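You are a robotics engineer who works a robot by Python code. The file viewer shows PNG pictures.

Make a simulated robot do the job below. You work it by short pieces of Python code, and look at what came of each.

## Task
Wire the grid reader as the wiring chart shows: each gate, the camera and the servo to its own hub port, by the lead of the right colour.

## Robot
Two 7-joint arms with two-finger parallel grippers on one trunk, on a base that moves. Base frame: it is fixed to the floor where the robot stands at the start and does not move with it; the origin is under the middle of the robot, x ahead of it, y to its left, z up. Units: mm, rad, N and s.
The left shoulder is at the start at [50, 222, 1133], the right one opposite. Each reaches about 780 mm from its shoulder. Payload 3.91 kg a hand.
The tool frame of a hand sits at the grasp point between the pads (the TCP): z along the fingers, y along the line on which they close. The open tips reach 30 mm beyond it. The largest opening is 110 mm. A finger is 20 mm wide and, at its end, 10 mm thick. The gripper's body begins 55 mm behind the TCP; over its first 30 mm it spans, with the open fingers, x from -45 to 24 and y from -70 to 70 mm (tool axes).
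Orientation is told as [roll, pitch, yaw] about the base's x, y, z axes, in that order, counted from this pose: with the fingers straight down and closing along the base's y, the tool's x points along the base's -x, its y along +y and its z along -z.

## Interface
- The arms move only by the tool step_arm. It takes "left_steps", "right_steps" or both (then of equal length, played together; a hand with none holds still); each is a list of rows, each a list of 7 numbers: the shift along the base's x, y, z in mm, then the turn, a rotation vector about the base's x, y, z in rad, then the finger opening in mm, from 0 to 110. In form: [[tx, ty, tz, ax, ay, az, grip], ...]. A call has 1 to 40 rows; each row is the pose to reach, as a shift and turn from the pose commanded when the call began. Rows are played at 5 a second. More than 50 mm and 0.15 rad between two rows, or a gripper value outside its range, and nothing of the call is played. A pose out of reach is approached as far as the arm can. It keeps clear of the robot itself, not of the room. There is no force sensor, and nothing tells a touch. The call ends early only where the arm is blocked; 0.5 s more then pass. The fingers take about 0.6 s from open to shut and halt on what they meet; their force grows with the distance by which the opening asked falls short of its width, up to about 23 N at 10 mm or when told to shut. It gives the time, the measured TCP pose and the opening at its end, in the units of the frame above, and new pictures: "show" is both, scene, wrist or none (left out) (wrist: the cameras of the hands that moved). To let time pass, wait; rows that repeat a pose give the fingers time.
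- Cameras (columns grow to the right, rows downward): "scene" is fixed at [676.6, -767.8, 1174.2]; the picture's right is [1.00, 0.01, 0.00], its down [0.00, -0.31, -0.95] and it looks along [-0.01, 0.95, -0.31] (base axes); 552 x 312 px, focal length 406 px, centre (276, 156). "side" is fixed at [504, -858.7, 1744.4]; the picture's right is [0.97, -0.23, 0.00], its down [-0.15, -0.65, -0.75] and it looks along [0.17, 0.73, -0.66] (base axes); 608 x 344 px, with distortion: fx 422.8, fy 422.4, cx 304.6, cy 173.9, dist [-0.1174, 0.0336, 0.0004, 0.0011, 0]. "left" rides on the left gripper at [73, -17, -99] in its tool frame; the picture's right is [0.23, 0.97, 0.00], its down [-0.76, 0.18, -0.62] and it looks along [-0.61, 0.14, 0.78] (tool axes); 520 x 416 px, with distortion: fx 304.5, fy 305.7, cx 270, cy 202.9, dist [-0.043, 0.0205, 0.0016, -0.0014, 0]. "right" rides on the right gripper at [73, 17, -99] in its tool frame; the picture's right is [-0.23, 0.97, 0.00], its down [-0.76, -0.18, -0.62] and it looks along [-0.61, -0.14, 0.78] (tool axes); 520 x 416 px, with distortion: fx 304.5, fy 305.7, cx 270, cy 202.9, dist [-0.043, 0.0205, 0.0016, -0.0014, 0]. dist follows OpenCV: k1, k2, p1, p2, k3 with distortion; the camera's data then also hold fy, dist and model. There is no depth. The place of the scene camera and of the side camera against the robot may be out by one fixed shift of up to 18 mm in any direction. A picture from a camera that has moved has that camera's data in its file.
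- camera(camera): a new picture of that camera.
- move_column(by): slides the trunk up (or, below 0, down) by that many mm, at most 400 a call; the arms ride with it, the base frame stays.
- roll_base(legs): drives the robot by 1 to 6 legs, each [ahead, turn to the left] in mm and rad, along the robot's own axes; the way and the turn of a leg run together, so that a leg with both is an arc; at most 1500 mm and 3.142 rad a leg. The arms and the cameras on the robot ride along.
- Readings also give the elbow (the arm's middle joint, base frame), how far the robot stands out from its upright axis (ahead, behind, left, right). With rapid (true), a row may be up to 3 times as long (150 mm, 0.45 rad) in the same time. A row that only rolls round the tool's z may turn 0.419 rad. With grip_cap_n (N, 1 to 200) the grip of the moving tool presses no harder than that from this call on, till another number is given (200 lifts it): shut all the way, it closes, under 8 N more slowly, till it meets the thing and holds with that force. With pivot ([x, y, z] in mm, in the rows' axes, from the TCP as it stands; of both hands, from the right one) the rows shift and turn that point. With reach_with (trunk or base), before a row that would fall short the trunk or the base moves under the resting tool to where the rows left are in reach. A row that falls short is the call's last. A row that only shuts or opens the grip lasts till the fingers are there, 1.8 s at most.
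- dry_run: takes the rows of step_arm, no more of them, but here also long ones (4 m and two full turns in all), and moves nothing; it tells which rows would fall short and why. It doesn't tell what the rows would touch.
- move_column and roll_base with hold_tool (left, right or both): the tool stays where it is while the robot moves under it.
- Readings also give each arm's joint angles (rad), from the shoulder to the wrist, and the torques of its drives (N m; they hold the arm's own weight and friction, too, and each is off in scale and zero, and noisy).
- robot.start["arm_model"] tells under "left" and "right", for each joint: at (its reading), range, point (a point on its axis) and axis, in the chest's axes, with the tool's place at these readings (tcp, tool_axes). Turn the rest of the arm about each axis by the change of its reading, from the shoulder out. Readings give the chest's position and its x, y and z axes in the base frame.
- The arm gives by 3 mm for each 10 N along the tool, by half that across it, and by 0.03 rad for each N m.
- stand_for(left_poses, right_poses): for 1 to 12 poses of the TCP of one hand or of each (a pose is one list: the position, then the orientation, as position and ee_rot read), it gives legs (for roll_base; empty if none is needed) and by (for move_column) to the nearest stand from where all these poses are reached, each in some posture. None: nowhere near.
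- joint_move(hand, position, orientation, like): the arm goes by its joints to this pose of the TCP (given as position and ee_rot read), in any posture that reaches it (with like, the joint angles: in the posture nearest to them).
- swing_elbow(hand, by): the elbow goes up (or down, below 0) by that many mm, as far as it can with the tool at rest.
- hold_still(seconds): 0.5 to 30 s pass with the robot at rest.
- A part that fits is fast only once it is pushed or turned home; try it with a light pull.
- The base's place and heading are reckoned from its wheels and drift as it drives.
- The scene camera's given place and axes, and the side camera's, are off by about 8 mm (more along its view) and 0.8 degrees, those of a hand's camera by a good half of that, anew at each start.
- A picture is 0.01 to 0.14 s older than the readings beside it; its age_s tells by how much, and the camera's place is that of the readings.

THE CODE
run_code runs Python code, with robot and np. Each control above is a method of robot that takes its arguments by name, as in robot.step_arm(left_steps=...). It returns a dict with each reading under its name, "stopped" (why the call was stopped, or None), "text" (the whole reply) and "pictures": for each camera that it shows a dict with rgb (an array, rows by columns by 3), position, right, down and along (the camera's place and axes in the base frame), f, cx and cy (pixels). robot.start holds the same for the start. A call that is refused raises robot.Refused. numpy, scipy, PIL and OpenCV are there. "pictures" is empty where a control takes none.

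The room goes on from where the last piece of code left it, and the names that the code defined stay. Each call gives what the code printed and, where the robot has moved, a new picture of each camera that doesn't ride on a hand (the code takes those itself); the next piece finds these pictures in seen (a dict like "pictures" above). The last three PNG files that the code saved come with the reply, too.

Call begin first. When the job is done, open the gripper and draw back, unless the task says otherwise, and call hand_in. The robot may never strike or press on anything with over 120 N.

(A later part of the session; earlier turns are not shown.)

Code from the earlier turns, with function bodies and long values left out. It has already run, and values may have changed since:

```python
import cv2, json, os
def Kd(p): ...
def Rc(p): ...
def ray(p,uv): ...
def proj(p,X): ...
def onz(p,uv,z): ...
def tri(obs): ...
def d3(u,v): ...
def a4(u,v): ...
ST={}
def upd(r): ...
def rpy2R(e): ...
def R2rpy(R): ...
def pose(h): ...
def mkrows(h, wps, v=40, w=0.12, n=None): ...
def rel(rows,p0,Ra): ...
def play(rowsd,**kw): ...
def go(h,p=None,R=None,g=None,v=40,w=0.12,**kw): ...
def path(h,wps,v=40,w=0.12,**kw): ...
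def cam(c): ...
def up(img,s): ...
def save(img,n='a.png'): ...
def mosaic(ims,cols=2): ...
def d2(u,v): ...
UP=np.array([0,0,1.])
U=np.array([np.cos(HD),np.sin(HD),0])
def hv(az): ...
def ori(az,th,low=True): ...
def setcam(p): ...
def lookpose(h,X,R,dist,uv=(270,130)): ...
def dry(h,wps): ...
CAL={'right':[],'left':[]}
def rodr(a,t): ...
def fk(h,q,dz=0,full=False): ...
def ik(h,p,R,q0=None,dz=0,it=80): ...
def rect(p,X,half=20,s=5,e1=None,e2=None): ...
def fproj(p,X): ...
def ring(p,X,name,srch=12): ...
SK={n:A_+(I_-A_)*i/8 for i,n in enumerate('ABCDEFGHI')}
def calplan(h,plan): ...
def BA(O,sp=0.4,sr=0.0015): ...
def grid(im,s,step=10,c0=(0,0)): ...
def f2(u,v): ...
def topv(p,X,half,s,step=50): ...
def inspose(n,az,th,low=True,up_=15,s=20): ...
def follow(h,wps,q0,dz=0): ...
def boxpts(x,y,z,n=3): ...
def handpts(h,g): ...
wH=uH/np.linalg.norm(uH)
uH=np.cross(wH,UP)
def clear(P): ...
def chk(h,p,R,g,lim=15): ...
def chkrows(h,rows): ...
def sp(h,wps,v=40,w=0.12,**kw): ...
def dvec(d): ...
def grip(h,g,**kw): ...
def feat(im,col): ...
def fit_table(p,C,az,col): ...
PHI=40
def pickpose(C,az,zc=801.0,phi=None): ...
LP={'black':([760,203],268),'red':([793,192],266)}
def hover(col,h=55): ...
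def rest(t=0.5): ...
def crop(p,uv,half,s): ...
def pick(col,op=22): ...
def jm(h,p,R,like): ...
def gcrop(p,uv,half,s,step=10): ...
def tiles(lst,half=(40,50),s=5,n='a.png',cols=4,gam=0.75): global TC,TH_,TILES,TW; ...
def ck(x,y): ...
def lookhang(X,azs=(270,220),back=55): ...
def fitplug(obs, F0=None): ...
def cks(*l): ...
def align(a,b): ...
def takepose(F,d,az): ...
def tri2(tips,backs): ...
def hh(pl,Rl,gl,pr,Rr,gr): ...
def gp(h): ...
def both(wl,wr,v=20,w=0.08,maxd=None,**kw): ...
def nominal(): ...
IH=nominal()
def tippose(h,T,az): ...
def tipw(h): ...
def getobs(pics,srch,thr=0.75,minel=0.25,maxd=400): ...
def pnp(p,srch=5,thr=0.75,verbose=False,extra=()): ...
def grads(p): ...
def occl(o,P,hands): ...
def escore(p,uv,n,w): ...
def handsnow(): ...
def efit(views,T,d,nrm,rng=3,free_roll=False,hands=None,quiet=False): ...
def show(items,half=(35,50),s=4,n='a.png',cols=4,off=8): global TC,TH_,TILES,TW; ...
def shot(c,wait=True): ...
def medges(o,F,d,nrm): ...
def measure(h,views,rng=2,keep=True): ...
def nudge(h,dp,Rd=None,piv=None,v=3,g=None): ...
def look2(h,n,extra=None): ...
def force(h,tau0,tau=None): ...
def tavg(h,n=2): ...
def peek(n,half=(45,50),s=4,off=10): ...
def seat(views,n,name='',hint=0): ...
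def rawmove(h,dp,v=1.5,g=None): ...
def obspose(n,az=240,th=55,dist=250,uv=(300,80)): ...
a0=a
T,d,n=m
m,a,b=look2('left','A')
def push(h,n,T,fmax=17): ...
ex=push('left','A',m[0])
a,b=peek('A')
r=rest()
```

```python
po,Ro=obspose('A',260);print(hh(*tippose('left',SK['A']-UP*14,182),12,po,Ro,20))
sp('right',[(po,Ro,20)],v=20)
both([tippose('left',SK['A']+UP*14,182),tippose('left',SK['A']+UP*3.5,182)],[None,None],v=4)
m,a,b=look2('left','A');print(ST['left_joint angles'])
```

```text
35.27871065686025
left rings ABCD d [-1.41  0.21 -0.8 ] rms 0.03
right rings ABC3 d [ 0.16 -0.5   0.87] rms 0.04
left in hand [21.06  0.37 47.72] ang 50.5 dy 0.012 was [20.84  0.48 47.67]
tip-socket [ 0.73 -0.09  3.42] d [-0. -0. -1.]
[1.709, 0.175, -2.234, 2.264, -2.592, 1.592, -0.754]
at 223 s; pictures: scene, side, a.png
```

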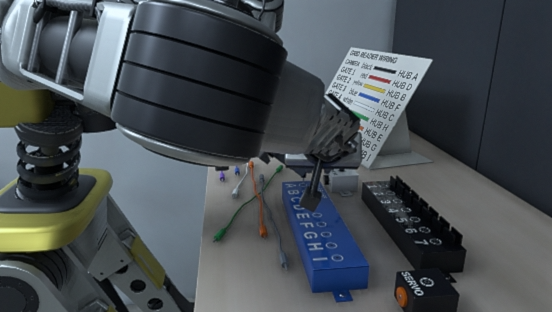

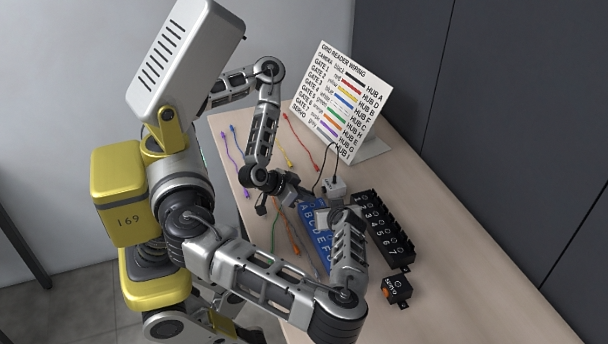

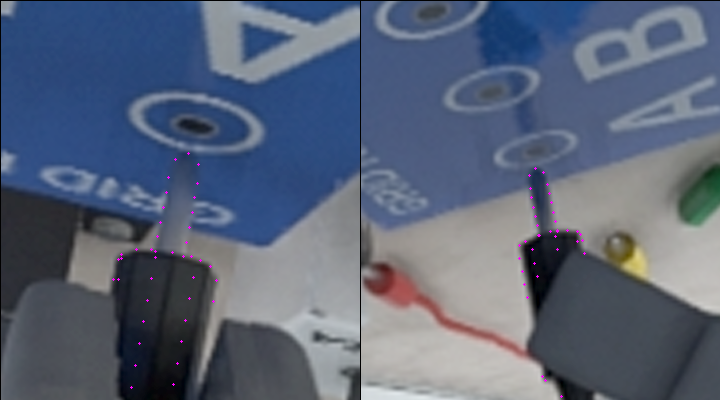

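```python
print(dry('left',[(pose('left')[0]-UP*k,pose('left')[1]) for k in(5,10,20,35)]))
ex=push('left','A',m[0]);print(ex,ST['left_finger_gap'])
a,b=peek('A')
```

```text
every row is in reach
left A cmd/depth/force [(5.0, 4.7, 3.0), (13.0, 10.6, 10.0), (15.5, 12.6, 8.4), (18.0, 15.6, 9.3), (20.5, 15.9, 15.5), (23.0, 14.4, 19.8)] lat [-1.5   2.13]
8.571768742447716 11.2
at 234 s; pictures: scene, side, a.png
```

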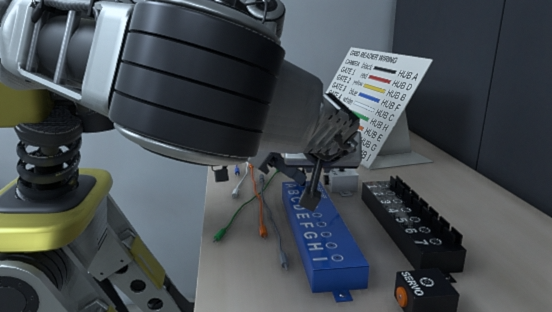

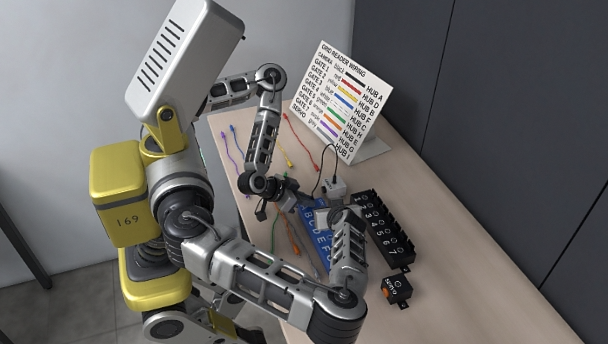

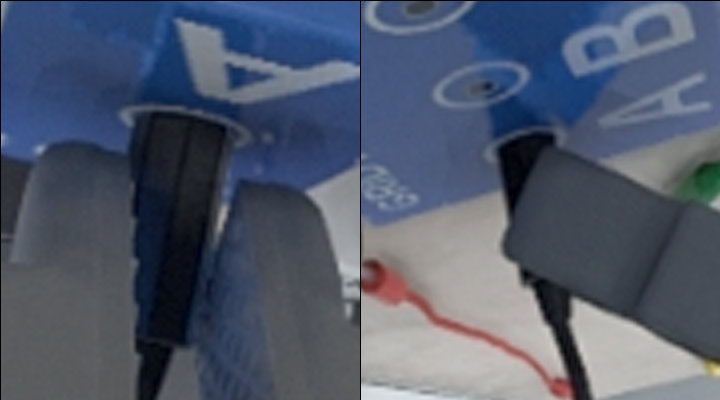

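```python
def letgo(h,ex,az,op=17):
    rawmove(h,[0,0,max(0,ex-2.5)]);grip(h,op);rawmove(h,hv(az)*28+UP*20,8);rawmove(h,hv(az)*12,8,34)
def verify(n):
    a=pnp(shot('left'));b=pnp(shot('right',False));m=seat([a,b],n);show([(a,*m),(b,*m)],half=(45,50),s=3,off=28);return a,b
letgo('left',ex,182);a,b=verify('A')
sp('right',[(pose('right')[0]+hv(260)*110+UP*80,None,None)],v=25)
sp('left',[(pose('left')[0]+hv(180)*10+UP*110,ori(182,20),60)],v=20)
a=shot('left');b=shot('right',False);c=cam('side')
save(mosaic([a['rgb'][:300],b['rgb'][:300],up(c['rgb'][100:250,200:460],2)],3),'b.png')
```

```text
seat A gap 0.25 score 0.407
at 242 s; pictures: scene, side, a.png, b.png
```

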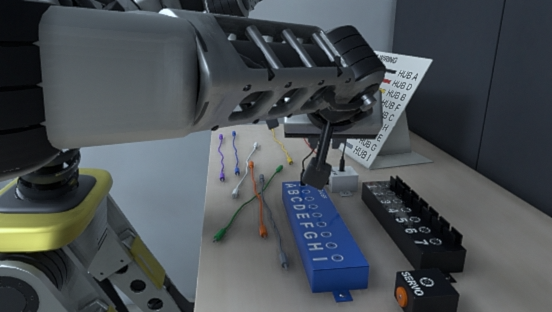

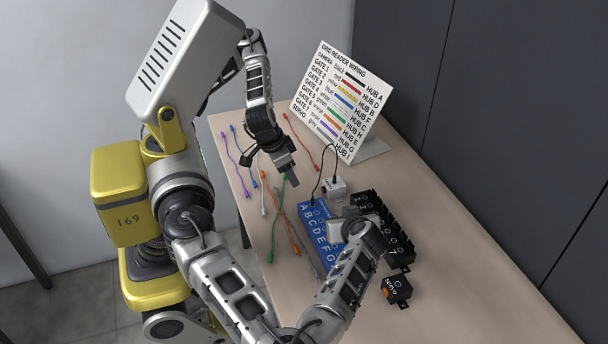

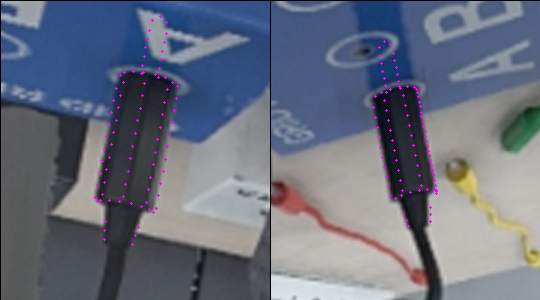

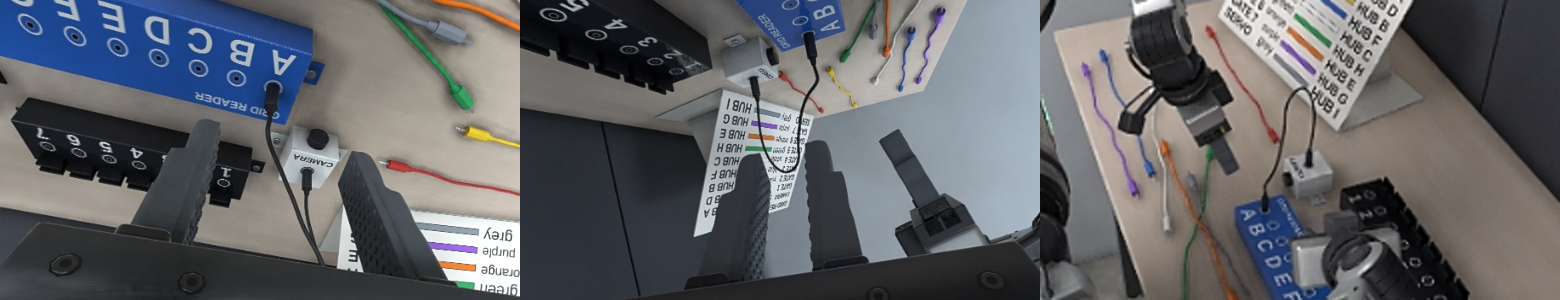

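```python
IH0={'left':(np.array([21.0,0,47.5]),np.array([np.sin(np.radians(50.3)),0,np.cos(np.radians(50.3))])),'right':(np.array([20.6,0,48.6]),np.array([.7071,0,.7071]))}
IH.update(IH0)
_hp=handpts
def handpts(h,g):
    d=_hp(h,g);d['tip']=np.vstack([boxpts((-10,10),(k*g/2,k*(g/2+10)),(5,30),9) for k in(1,-1)]);return d
for az in(240,250,260,270): print(az,chk('right',*tippose('right',SK['3']-UP*14,az),17))
sp('right',[([800,-300,1080],ori(250,45),60)],v=30)
sp('left',[([700,120,1050],ori(200,0),None),([760,220,1020],ori(265,-25),26)],v=30)
hover('red')
```

```text
240 ['tip-gate:6.4', 'tip-fin:-0.0', 'fing-fin:9.6']
250 ['tip-gate:6.4', 'tip-fin:-0.5', 'fing-fin:7.1']
260 ['tip-gate:6.4', 'tip-fin:-0.8', 'fing-fin:7.0']
270 ['tip-gate:6.4', 'tip-fin:-0.6', 'fing-fin:7.0', 'cam-fin:7.8']
['tip-table:1.0', 'body-chart:30.0']
red C [792.77 190.53 805.5 ] az 269.5 q 118
at 249 s; pictures: scene, side, a.png
```

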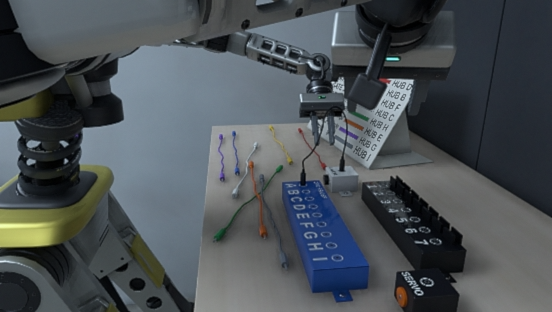

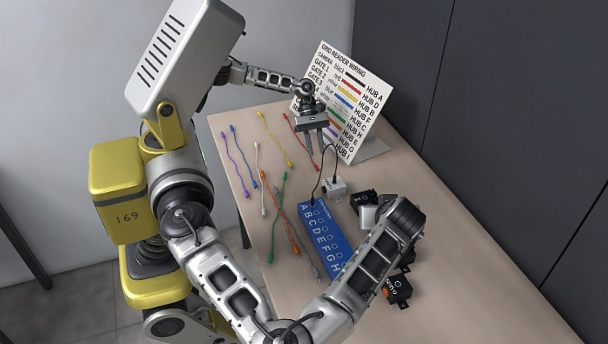

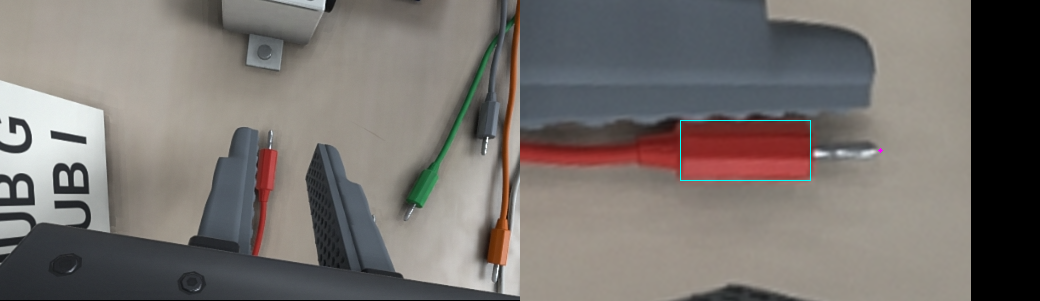

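```python
pk=pick('red')
HANG=np.array([765,-30,1340.])
def tohang():
    p=pose('left')[0]
    sp('left',[([min(p[0],760),p[1]+40,960],None,None),([min(p[0]+20,720),max(p[1],200)+40,1180],None,None),([720,230,1270],ori(135,0),None),([730,200,1340],ori(135,50) if 0 else ori(150,50),None),(HANG,ori(160,50),None)],v=18,w=0.07)
    print(ST['left_joint angles'],ST['left_finger_gap'])
_ori=ori
try: tohang()
except RuntimeError as e: print(e)
```

```text
err [-0.53 -0.9   1.89]
gap 10.9 10.9
left hand would fall short: row 25, 26, 27, 28, 29, 30, 31 (row 25: joint 6, 7 at its end (1 is at the shoulder); short by 4.0 mm and 0.087 rad; another posture of the arm reaches the last pose; with reach_with the robot looks for a place from which the rows are in reach)
at 255 s; pictures: scene, side, a.png
```

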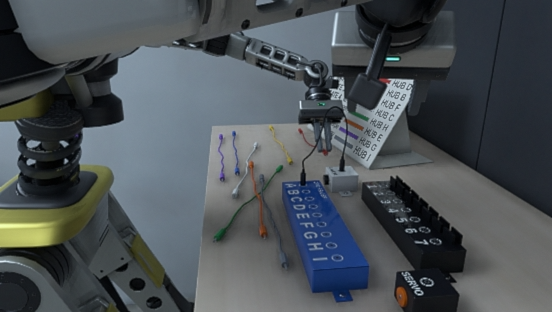

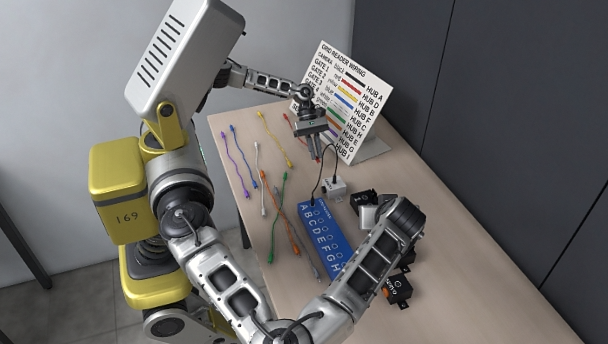

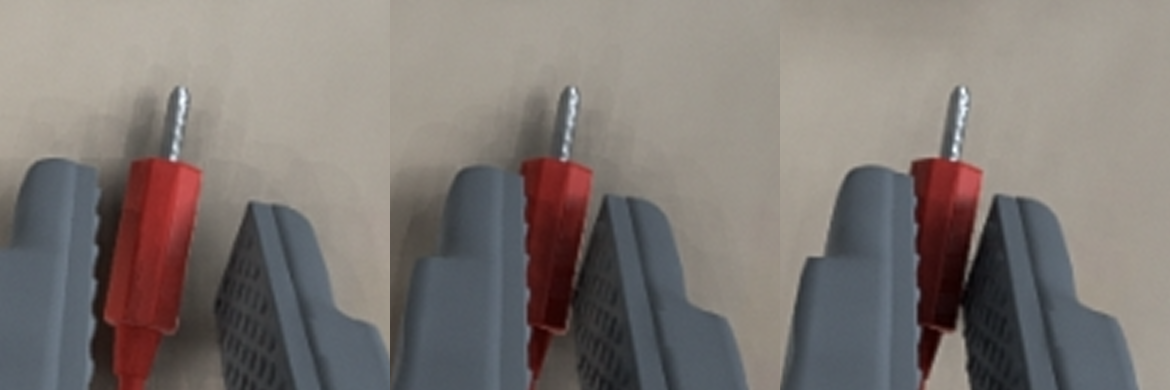

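```python
def pickpose(C,az,zc=800.2,phi=None):
    R=ori(az+180,phi or PHI,False);corner=C-hv(az)*7.5;corner[2]=zc
    return corner-R@np.array([-10,0,30.]),R
rawmove('left',[0,0,-36],8);rawmove('left',[0,0,-4],2);grip('left',22);rawmove('left',[0,0,12],4,26)
e=shot('left');C,az=LP['red'];C,az,im=fit_table(e,C,az,'red');LP['red']=(C,az)
pk=pick('red')
def tohang():
    p=pose('left')[0]
    sp('left',[([min(p[0],750),p[1]+40,960],None,None),([min(p[0]+30,720),max(p[1],200)+40,1170],None,None),([720,230,1200],ori(175,0),None),([740,190,1250],ori(160,50),None),([750,170,1345],ori(160,50),None),(HANG,ori(160,50),None)],v=18,w=0.07)
    print(ST['left_joint angles'],ST['left_finger_gap'])
try: tohang()
except RuntimeError as e: print(e)
```

```text
red C [793.41 190.03 805.5 ] az 268.6 q 149
err [0.01 0.96 0.89]
gap 11.6 11.6
[2.435, 0.461, -1.534, 1.679, -1.459, 1.36, -2.161] 11.6
at 281 s; pictures: scene, side, a.png
```

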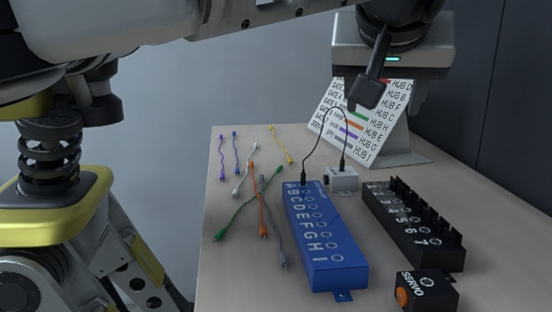

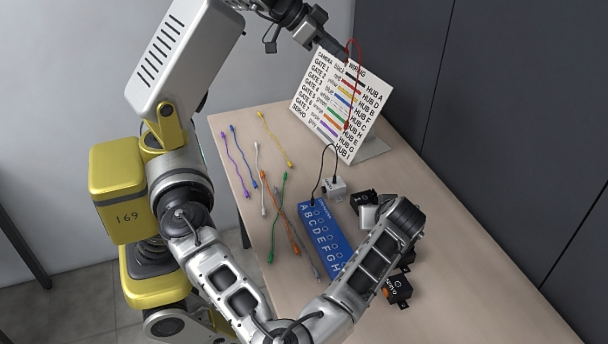

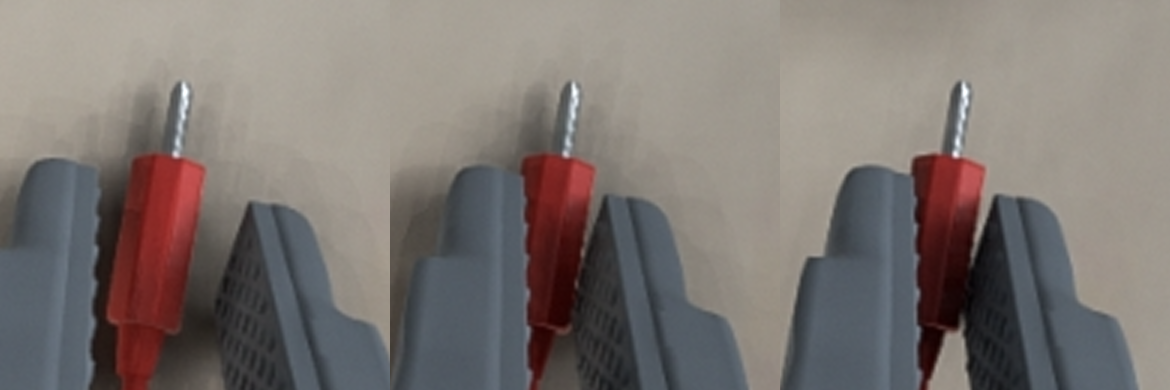

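```python
def colmask(im,col):
    hsv=cv2.cvtColor(im,cv2.COLOR_RGB2HSV);H,S_,V=[hsv[...,i].astype(int) for i in range(3)]
    rg={'red':(172,6),'orange':(7,18),'yellow':(19,34),'green':(50,85),'blue':(100,118),'purple':(122,150)}
    lo,hi=rg[col];m=((H>=lo)&(H<=hi)) if lo<hi else ((H>=lo)|(H<=hi))
    return (m&(S_>(125 if col=='blue' else 100))&(V>35)).astype(np.uint8)
def findbody(p,X,col,win=75):
    m=colmask(p['rgb'],col).astype(np.float32);uv=fproj(p,X)[0];sc=304/np.linalg.norm(X-p['position'])
    yy,xx=np.mgrid[-40:41,-40:41];t=fproj(p,X+UP)[0]-uv;t/=np.linalg.norm(t);a=(xx*t[0]+yy*t[1])/sc;b=(xx*t[1]-yy*t[0])/sc
    K=((abs(a)<13)&(abs(b)<6)).astype(np.float32)-0.5*((abs(a)<13)&(abs(b)>7.5)&(abs(b)<12))-0.5*((a<-14)&(a>-20)&(abs(b)<6))
    R_=cv2.filter2D(m,-1,K.astype(np.float32));Y,Xx=np.mgrid[:416,:520];R_[(abs(Xx-uv[0])>win)|(abs(Y-uv[1])>win)]=-1e9
    j,i=np.unravel_index(R_.argmax(),R_.shape);return np.array([i,j],float)
def fithang(hs,C):
    T,d,n=efit(hs,C-UP*27,-UP,U,rng=3,free_roll=True);T,d,n=efit(hs,T,d,n,rng=1.5,free_roll=True)
    show([(p,T,d,n) for p in hs],half=(40,55),s=3,off=24);print('tip',T);return T,d,n
def seehang(col):
    X=pose('left')[0]+[69,0,-272];rest(3);hs=lookhang(X,(265,220),back=80)
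    if col in('white','grey'): tiles([(p,fproj(p,X)[0]) for p in hs],(70,70),3);return hs,None
    C,e=tri([(p,findbody(p,X,col)) for p in hs]);print(C,e,C-X);return hs,fithang(hs,C)
hs,hm=seehang('red')
```

```text
[ 832.2   -33.59 1068.45] [1.0, 1.0] [-0.9  -1.89  2.55]
fit score 0.363 d [ 0.    0.01 -1.  ]
fit score 0.363 d [ 0.    0.01 -1.  ]
tip [ 831.96  -33.26 1042.29]
at 293 s; pictures: scene, side, a.png
```

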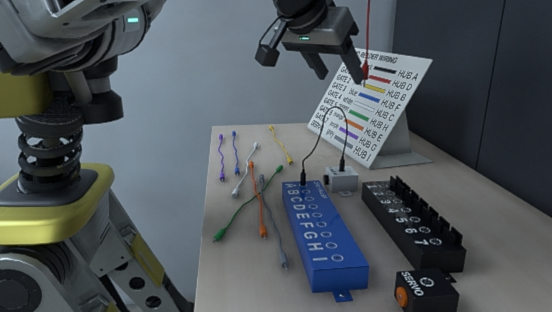

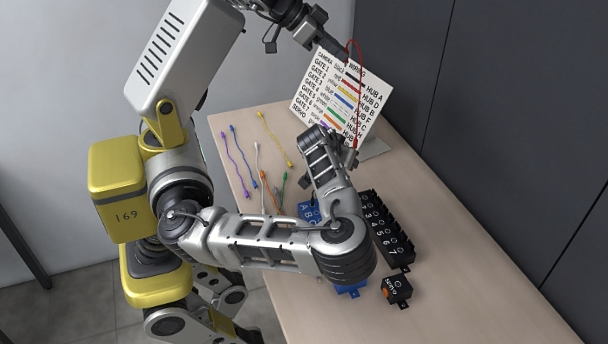

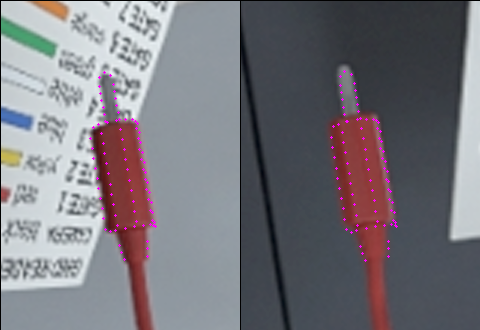

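```python
FR=np.array([13.2,0,39.5]);IH0['right']=(FR+14*np.array([.7071,0,.7071]),np.array([.7071,0,.7071]))
def take(hm,hs,az=250):
    T,d,n=hm;p,R=takepose(T-14*d,d,az)
    sp('right',[(p+hv(az)*60,R,40),(p+hv(az)*8,R,40)],v=18);rest();sp('right',[(p,R,40)],v=4);e=shot('right')
    T,d,n=efit(hs+[e],T,d,n,rng=1.5,free_roll=True);T2,d2_,n2=efit([e,e,hs[1]],T,d,n,rng=1.5,free_roll=True,quiet=True)
    t=e['tR'].T@(T2-e['tp']);print('in hand before closing',t,'want',IH0['right'][0])
    dp=e['tR']@(t-IH0['right'][0])
    if np.linalg.norm(dp)>1.2: rawmove('right',dp*0.8,2)
    grip('right',22);g=grip('right',0);f=shot('right');print('gap',g);IH.update(IH0)
    show([(e,T2,d2_,n2),(f,*tipw('right'),None)],half=(55,65),s=3,off=20)
take(hm,hs)
ims=[]
for p in (pnp(CAL['right'][8]),pnp(CAL['right'][4]),pnp(CAL['left'][6])):
    n='4' if p['name']=='right' else '1';im,t=gcrop(p,fproj(p,SK[n]+uH*15+UP*5)[0],40,5);im=(255*(im/255.)**0.45).astype(np.uint8)
    for u_,z_,c in((18,0,(255,0,0)),(18,17,(0,255,0)),(22,17,(255,255,0))):
        for q in (fproj(p,SK[n]+uH*u_+UP*z_+wH*np.arange(-14,15,4)[:,None])-t[1:3])*5: cv2.circle(im,tuple(int(round(x)) for x in q),1,c,-1)
    ims.append(im)
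save(mosaic(ims,3),'b.png')
```

```text
off right [0.07 2.81 1.79] 0.003
fit score 0.359 d [-0.01 -0.04 -1.  ]
in hand before closing [22.84  0.46 47.69] want [23.1  0.  49.4]
gap 10.7
at 300 s; pictures: scene, side, a.png, b.png
```

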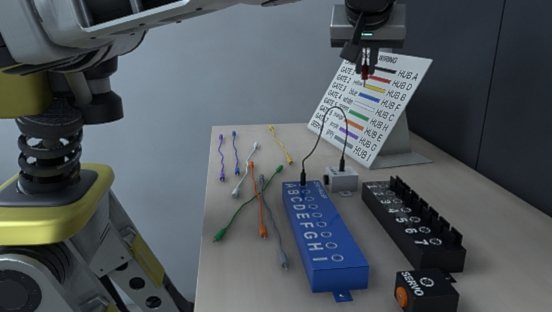

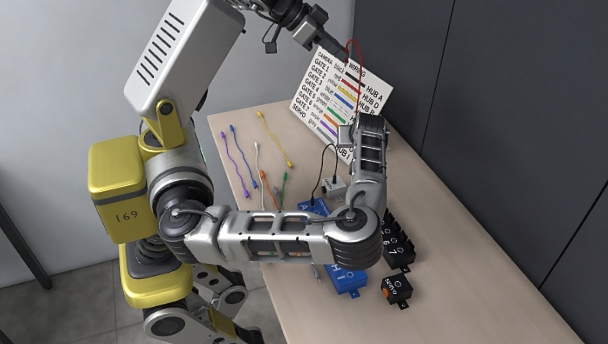

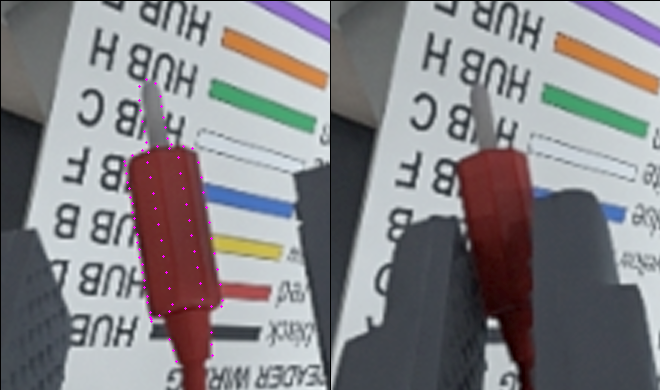

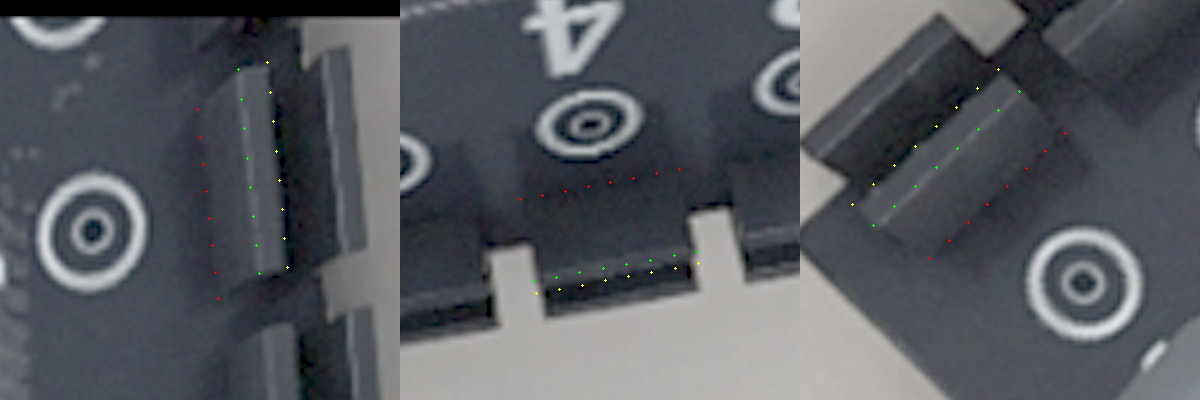

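```python
def togate(g,hb,azL=175,azR=250,off=(0,0,0)):
    both([tippose('left',SK[hb]+UP*260+U*10,azL),tippose('left',SK[hb]+UP*90+off,azL),tippose('left',SK[hb]+UP*50+off,azL)],[tippose('right',SK[g]+UP*120,azR),tippose('right',SK[g]+UP*25,azR),tippose('right',SK[g]+UP*9,azR)],v=14)
    a=pnp(shot('left'),verbose=True);b=pnp(shot('right',False),verbose=True);m=measure('right',[a,b],3);print('tip-socket',m[0]-SK[g],'d',m[1].round(3))
    show([(a,*m),(b,*m)],half=(35,40),s=5,off=10);save(mosaic([a['rgb'][:280],b['rgb'][:280]]),'b.png');return m,a,b
m,a,b=togate('1','D')
```

```text
left rings B d [-0.27 -0.03 -0.39] rms 0.01
right rings 12 d [-0.54  0.16 -0.12] rms 0.07
right in hand [21.11  0.   52.69] ang 43.5 dy -0.012 was [23.1  0.  49.4]
tip-socket [0.54 3.49 6.52] d [ 0.02  0.02 -1.  ]
at 307 s; pictures: scene, side, a.png, b.png
```

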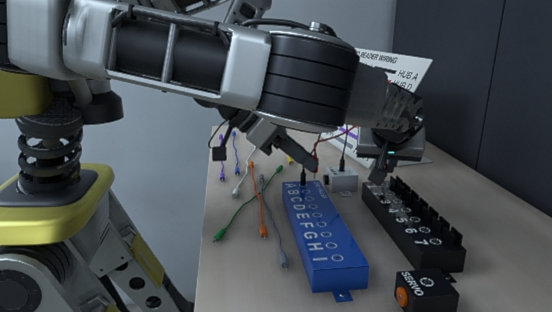

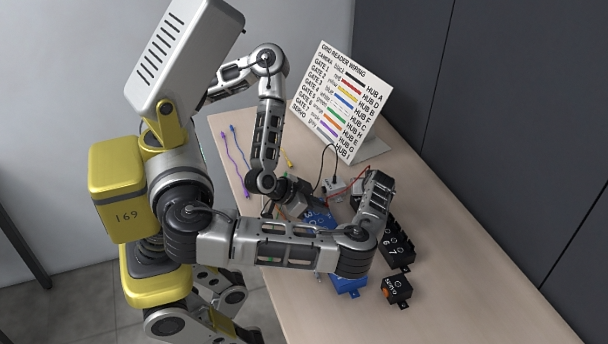

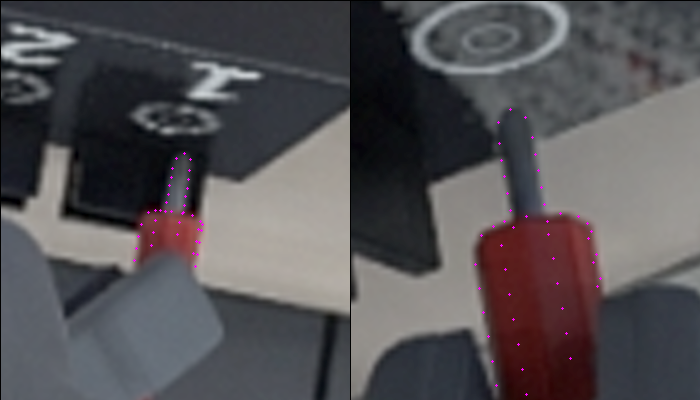

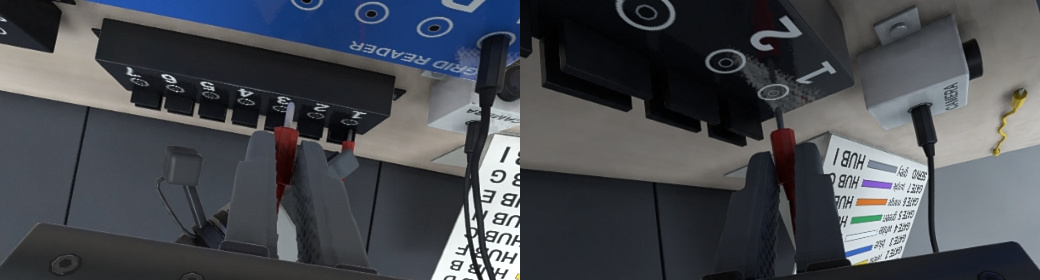

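```python
def ring_img(p,n,srch=3.5):
    # image-space ring match, good at grazing views
    X=SK[n];uv=fproj(p,X)[0];an=np.linspace(0,2*np.pi,48,endpoint=False);c=np.c_[np.cos(an),np.sin(an),0*an]
    E=fproj(p,X+c*10.5)-uv;hx,hy=(np.abs(E).max(0)+1.5).astype(int)+1;s=4
    sp_=int(np.ceil(srch*304/np.linalg.norm(X-p['position'])*s))
    def poly(r): return np.round(((fproj(p,X+c*r)-uv)*s+[hx*s,hy*s])*16).astype(np.int32)
    T=np.zeros((2*hy*s+1,2*hx*s+1),np.uint8);M=T.copy()
    cv2.fillPoly(T,[poly(8.25)],255,cv2.LINE_AA,4);cv2.fillPoly(T,[poly(6.75)],0,cv2.LINE_AA,4);cv2.fillPoly(M,[poly(10)],1,8,4);M=cv2.dilate(M,np.ones((5,5),np.uint8))
    if hy>9: cv2.fillPoly(M,[poly(4)],0,8,4)
    T=cv2.GaussianBlur(T.astype(np.float32),(0,0),0.65*s)
    A=np.array([[1/s,0,uv[0]-hx-sp_/s],[0,1/s,uv[1]-hy-sp_/s]]);im=cv2.warpAffine(p['rgb'][...,0].astype(np.float32),A,(T.shape[1]+2*sp_,T.shape[0]+2*sp_),flags=cv2.INTER_CUBIC|cv2.WARP_INVERSE_MAP)
    if n=='cam':im=255-im
    r=np.nan_to_num(cv2.matchTemplate(im,T,cv2.TM_CCOEFF_NORMED,mask=M.astype(np.float32)),posinf=0,neginf=0);j,i=np.unravel_index(r.argmax(),r.shape)
    if min(i,j)<1 or max(i,j)>=r.shape[0]-1:return None,0
    di=(r[j,i-1]-r[j,i+1])/(2*(r[j,i-1]-2*r[j,i]+r[j,i+1]));dj=(r[j-1,i]-r[j+1,i])/(2*(r[j-1,i]-2*r[j,i]+r[j+1,i]))
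    return uv+(np.array([i+di,j+dj])-sp_)/s,float(r[j,i])
USED={'cam','A'}
def getobs(pics,srch,thr=0.7):
    O=[]
    for p in pics:
        setcam(p)
        for n,X in SK.items():
            if n in USED:continue
            uv=fproj(p,X)[0];d=X-p['position'];D=np.linalg.norm(d)
            if not(15<uv[0]<505 and 8<uv[1]<280) or d@p['along']<30 or 304*16*(-d[2])/D/D<3 or 'hands' in p and not occl(p['position'],X[None],p['hands'])[0]:continue
            u,c=ring_img(p,n,4)
            if c>0.68:O.append((p,n,u,c))
    return O
pnp(a,verbose=True);pnp(b,verbose=True);m=measure('right',[a,b],1.5);print(m[0]-SK['1'])
rawmove('right',SK['1']+UP*3-m[0],2);m,a,b=look2('right','1')
```

```text
left rings BC124567 d [-0.34 -0.02 -0.32] rms 0.09
right rings 12 d [-0.52  0.17 -0.14] rms 0.07
right in hand [21.29  0.06 52.33] ang 44.0 dy -0.012 was [21.11  0.   52.69]
[0.42 3.15 6.62]
left rings BC124567 d [-0.38 -0.05 -0.33] rms 0.08
right rings 23 d [ 0.28 -1.19 -0.4 ] rms 0.04
right in hand [21.26  0.07 52.32] ang 43.8 dy -0.009 was [21.29  0.06 52.33]
tip-socket [-0.28 -0.5   3.09] d [ 0.01  0.02 -1.  ]
at 308 s; pictures: scene, side, a.png
```

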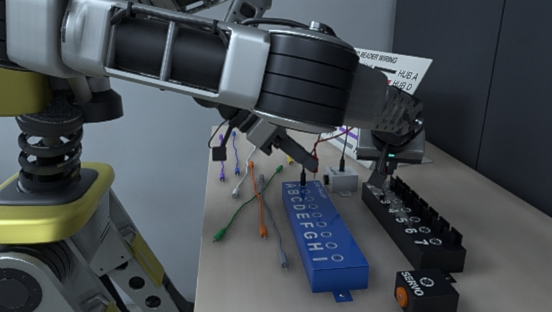

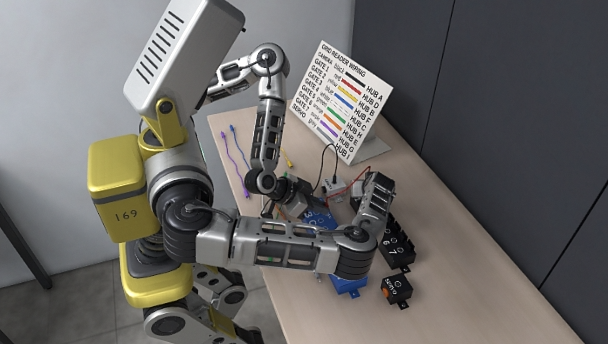

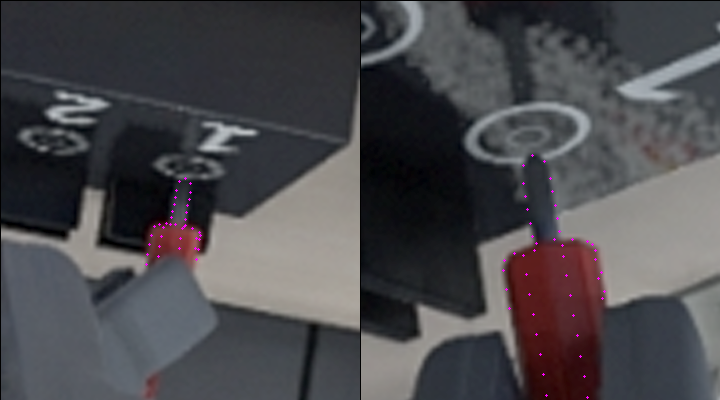

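```python
def insert(h,n,m,az,op=16):
    p,R=pose(h);print(chk(h,p+(SK[n]-UP*14-m[0]),R,op,4),ST[h+'_joint angles'])
    t=dry(h,[(p-UP*k,R) for k in(5,10,20,35)])
    if not t.startswith('every'): print(t);return False
    ex=push(h,n,m[0])
    if ex is None: peek(n);return False
    USED.add(n);letgo(h,ex,az,op);verify(n);return True
insert('right','1',m,250)
```

```text
['tip-fin:1.3'] [1.391, 0.435, -1.731, 1.33, 1.855, -0.578, -0.548]
right 1 cmd/depth/force [(5.0, 5.5, 2.8), (13.0, 9.4, 7.2), (15.5, 10.3, 9.6), (18.0, 11.5, 12.0), (20.5, 14.3, 10.3), (23.0, 14.4, 13.4), (25.5, 14.6, 16.0), (28.0, 14.8, 20.3)] lat [-3.71 -3.75]
seat 1 gap 0.25 score 0.328
at 326 s; pictures: scene, side, a.png
```

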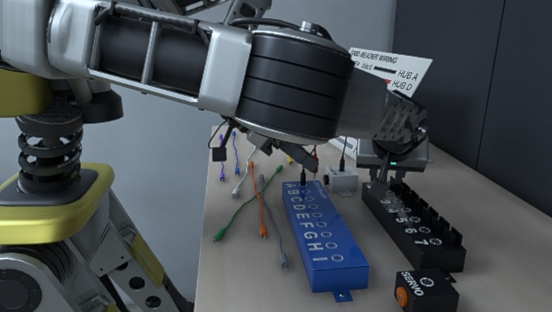

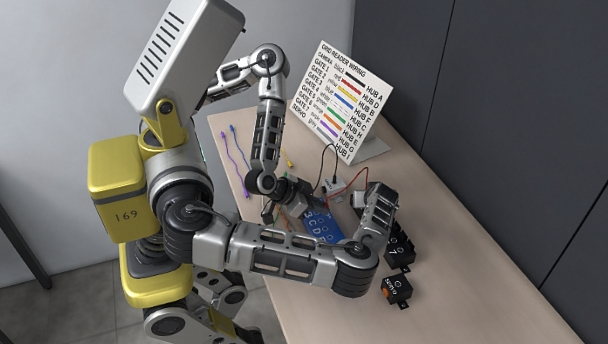

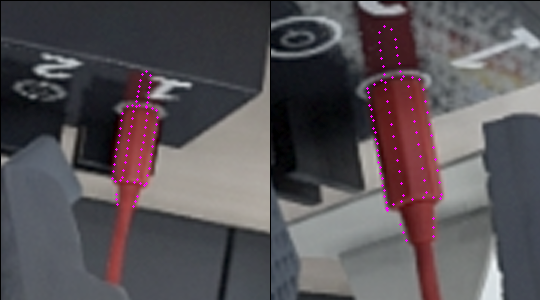

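```python
def tohub(n,azL=175,azO=258,dist=250):
    po,Ro=obspose(n,azO,dist=dist);p=pose('right')[0];y=min(po[1],p[1]-60)-20
    sp('right',[([p[0]-5,p[1]-50,p[2]+30],None,20),([p[0]-20,y,960],None,20),([po[0],y,960],Ro,20),(po,Ro,20)],v=22)
    both([tippose('left',SK[n]+UP*25,azL),tippose('left',SK[n]+UP*9,azL)],[None,None],v=8)
    a=pnp(shot('left'),verbose=True);b=pnp(shot('right',False),verbose=True);m=measure('left',[a,b],3);print('tip-socket',m[0]-SK[n],'d',m[1].round(3))
    save(mosaic([a['rgb'][:280],b['rgb'][:280]]),'b.png');return fine('left',n,m)
def fine(h,n,m):
    T,d,_=m;tilt=np.degrees(np.arccos(-d[2]))
    if tilt>2.5: nudge(h,SK[n]+UP*3-T,align(d,-UP),T,v=2)
    else: rawmove(h,SK[n]+UP*3-T,2)
    return look2(h,n)
m,a,b=tohub('D')
```

```text
left rings BCDEFG d [-0.71 -0.32  0.05] rms 0.06
right rings DEFG2345 d [ 0.22 -1.37  0.06] rms 0.06
left in hand [19.04  0.14 47.32] ang 49.6 dy 0.008 was [21.   0.  47.5]
tip-socket [ 0.51  0.25 10.59] d [ 0.01  0.01 -1.  ]
left rings BCDEFG d [-0.12  0.48  0.2 ] rms 0.06
right rings DEFG2345 d [ 0.24 -1.42  0.12] rms 0.07
left in hand [19.3  -0.04 46.92] ang 50.6 dy 0.002 was [19.04  0.14 47.32]
tip-socket [-0.67 -0.05  3.  ] d [-0.01  0.   -1.  ]
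at 335 s; pictures: scene, side, b.png, a.png
```

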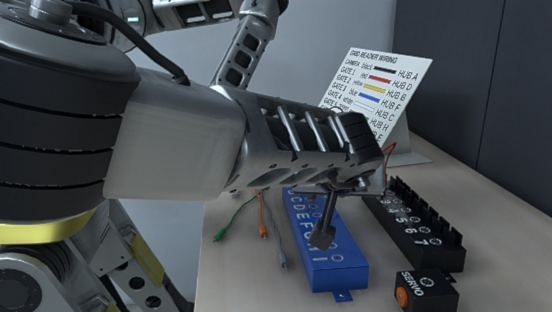

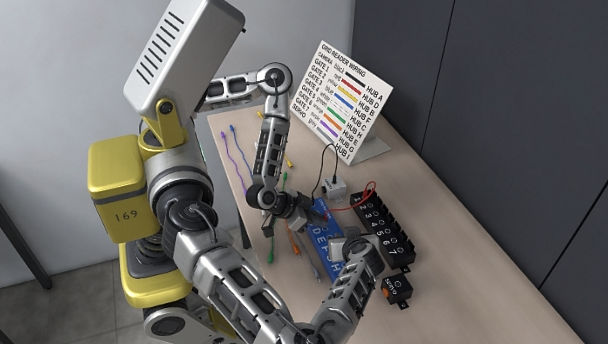

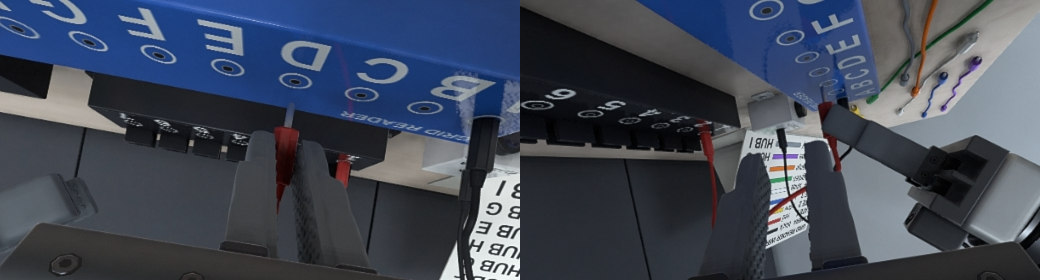

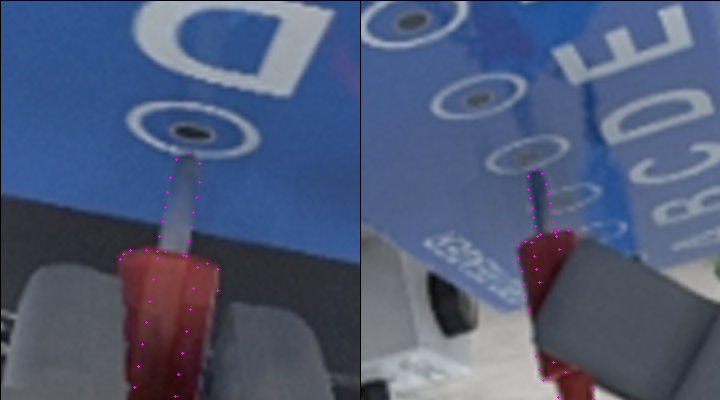

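```python
def withdraw(azL=175):
    sp('right',[(pose('right')[0]+hv(260)*70+UP*60,None,None),([800,-330,1090],ori(250,45),60)],v=25)
    p=pose('left')[0];sp('left',[(p+hv(azL)*15+UP*40,ori(azL,35),None),([p[0]-25,p[1],1060],ori(180,10),50)],v=20)
    a=shot('left');b=shot('right',False);c=cam('side')
    save(mosaic([a['rgb'][:300],b['rgb'][:300],up(c['rgb'][130:280,240:440],2)],3),'b.png')
if insert('left','D',m,175): withdraw()
```

```text
['tip-hub:3.7'] [1.782, -0.192, -2.262, 2.018, -2.438, 1.422, -0.696]
left D cmd/depth/force [(5.0, 4.0, 2.6), (13.0, 9.0, 8.1), (15.5, 12.4, 7.4), (18.0, 13.3, 9.1), (20.5, 13.4, 14.6), (23.0, 13.6, 19.5)] lat [-0.99  2.13]
seat D gap 0.0 score 0.351
at 355 s; pictures: scene, side, a.png, b.png
```

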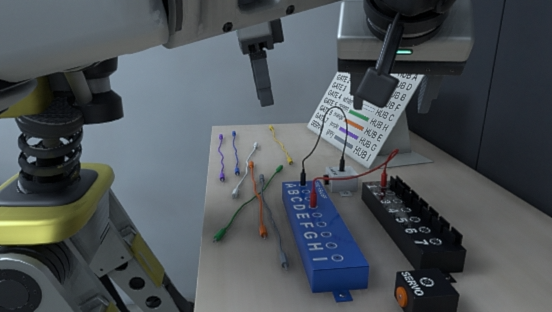

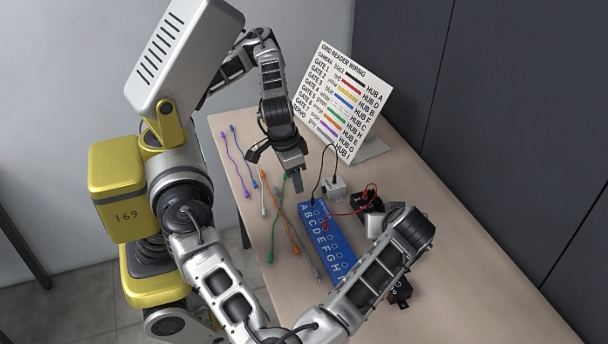

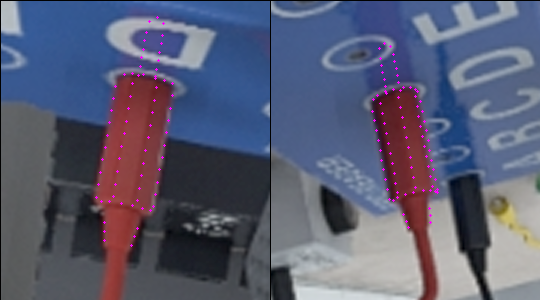

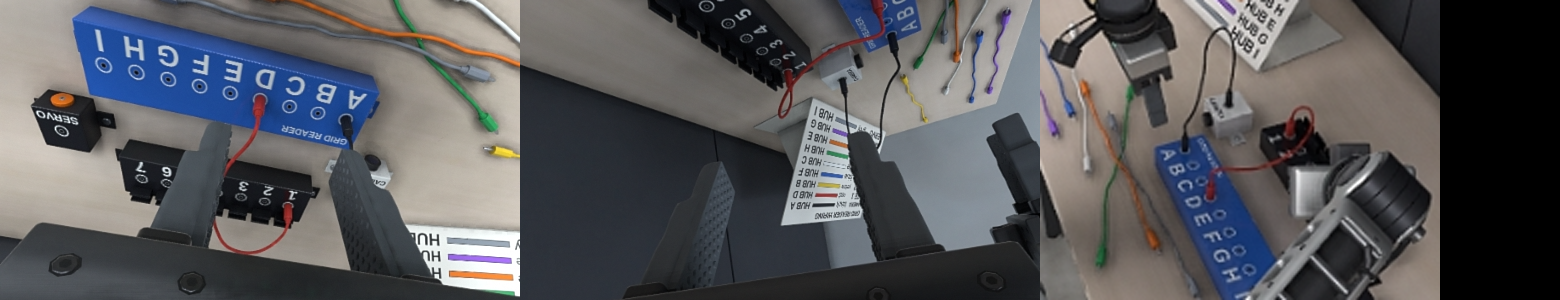

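```python
sp('left',[(pose('left')[0]+[0,30,0],None,100)]);v1=shot('left')
sp('right',[([820,-260,1040],ori(260,45),100)]);v2=shot('right')
def carve(views,col,lo=(700,-300,805),hi=(1000,120,1040),st=3):
    G=np.array(np.meshgrid(*[np.arange(l,h,st) for l,h in zip(lo,hi)],indexing='ij')).reshape(3,-1).T.astype(float)
    for p in views:
        m=cv2.dilate(colmask(p['rgb'],col),np.ones((3,3),np.uint8));uv=np.round(fproj(p,G)).astype(int);ok=(uv[:,0]>=0)&(uv[:,0]<m.shape[1])&(uv[:,1]>=0)&(uv[:,1]<m.shape[0])
        G=G[ok];uv=uv[ok];G=G[m[uv[:,1],uv[:,0]]>0]
    return G
def plan_view(sets,n='b.png'):
    im=np.full((420,1100,3),255,np.uint8);o=SK['E']
    def P(X,k):
        u=(X-o)@uH;w=(X-o)@wH;z=X[2]-840
        return (int(330-w*1.3),int(370-u*1.3)) if k==0 else (int(880-w*1.3),int(340-z*1.3))
    for nme,X in SK.items():
        for k in(0,1):cv2.circle(im,P(X,k),4,(0,0,0),1)
        cv2.putText(im,nme,(P(X,0)[0]-4,P(X,0)[1]+20),0,0.45,(0,0,0))
    for G,c in sets:
        for X in G:
            for k in(0,1):cv2.circle(im,P(X,k),1,c,-1)
    save(im,n)
G=carve([v1,v2],'red');plan_view([(G,(255,0,0))]);save(mosaic([v1['rgb'][:300],v2['rgb'][:300]]))
for u in range(0,220,20):
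    k=abs((G-SK['D'])@uH-u)<3
    if k.any():print(u,np.unique(np.round(np.c_[(G[k]-SK['1'])@wH,G[k,2]-840]/10)*10,axis=0).astype(int).tolist())
```

```text
0 [[-80, 0], [-80, 10], [-80, 20], [-80, 30], [-80, 40], [-80, 50], [-80, 60], [-70, 0], [-70, 10], [-70, 20], [-70, 30], [-70, 40], [-70, 50]]
20 [[-80, 50], [-80, 60]]
40 [[-90, 50], [-90, 60]]
60 [[-100, 60], [-100, 70], [-90, 60]]
80 [[-110, 70], [-100, 60], [-100, 70]]
100 [[-110, 80], [-100, 70], [-100, 80]]
120 [[-110, 60], [-110, 70], [-110, 80], [-100, 60], [-100, 70], [-100, 80], [-100, 90]]
140 [[-90, 90], [-90, 100], [-80, 90], [-80, 100], [-70, 100], [-10, 20], [-10, 30], [0, 20], [0, 30]]
160 [[-60, 90], [-60, 100], [-50, 80], [-50, 90], [-40, 80], [-40, 90], [-30, 70], [-30, 80], [-20, 60], [-20, 70], [-20, 80], [-10, 0], [-10, 10], [-10, 20], [-10, 30], [-10, 40], [-10, 50], [-10, 60], [-10, 70], [0, 0], [0, 10], [0, 20], [0, 30], [0, 40], [0, 50], [10, 0], [10, 10], [10, 20], [10, 30]]
at 358 s; pictures: scene, side, b.png, a.png
```

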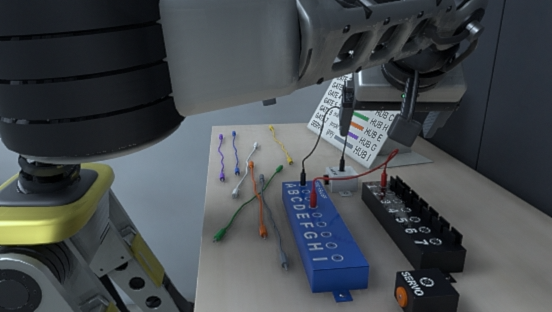

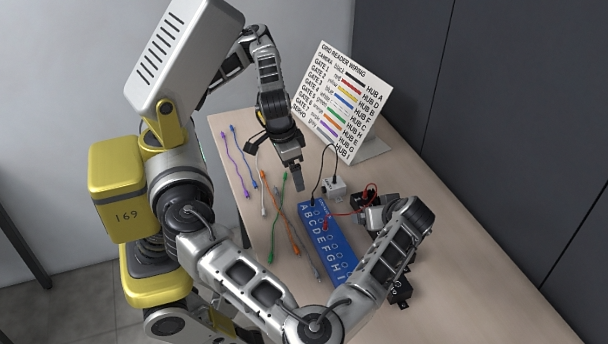

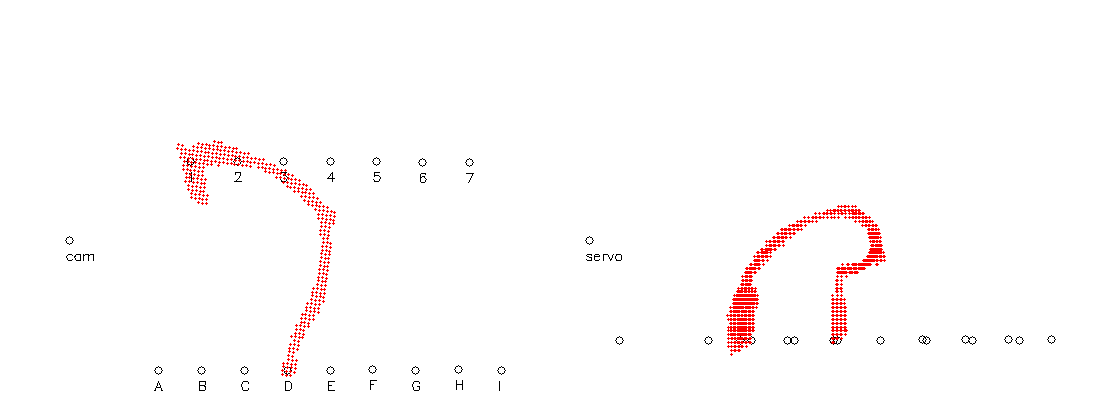

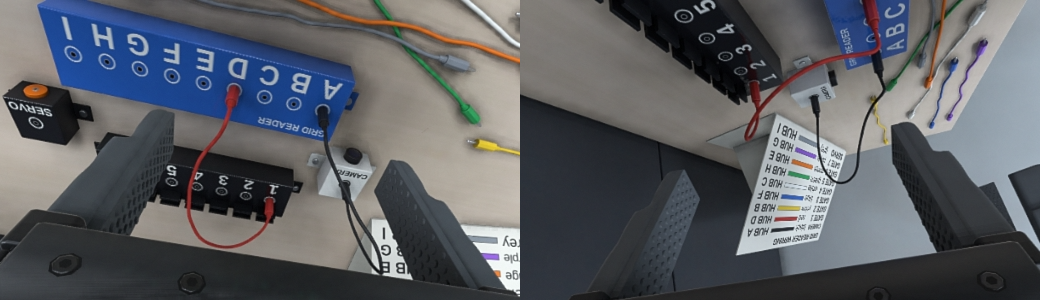

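```python
def HW(u,w,z,ref='1'): # u from hub row, w from ref socket, z above socket tops
    return SK['E']+uH*u+wH*((SK[ref]-SK['E'])@wH+w)+UP*z
def sweep(ref,pts,az=268):
    R=ori(az,45);tp=lambda q:HW(*q,ref)-R[:,2]*28
    u,w,z=pts[0];sp('right',[(tp((u,w-15,150)),R,4),(tp(pts[0]),R,4)],v=20)
    sp('right',[(tp(q),R,4) for q in pts[1:]],v=8);rest(1);x=cam('scene')
    u,w,z=pts[-1];sp('right',[(tp((u+5,w-60,z+10)),R,4),(tp((u+10,w-190,170)),R,4)],v=12);rest(2);return x
sp('left',[([660,-40,1110],None,100)])
x=sweep('1',[(105,-140,48),(95,-60,85),(82,25,90)])
grip('right',100);v1=shot('left');v2=shot('right');G=carve([v1,v2],'red');plan_view([(G,(255,0,0))]);save(mosaic([v1['rgb'][:300],v2['rgb'][:300],up(x['rgb'][70:220,240:480],2)],3))
```

```text
at 375 s; pictures: scene, side, b.png, a.png
```

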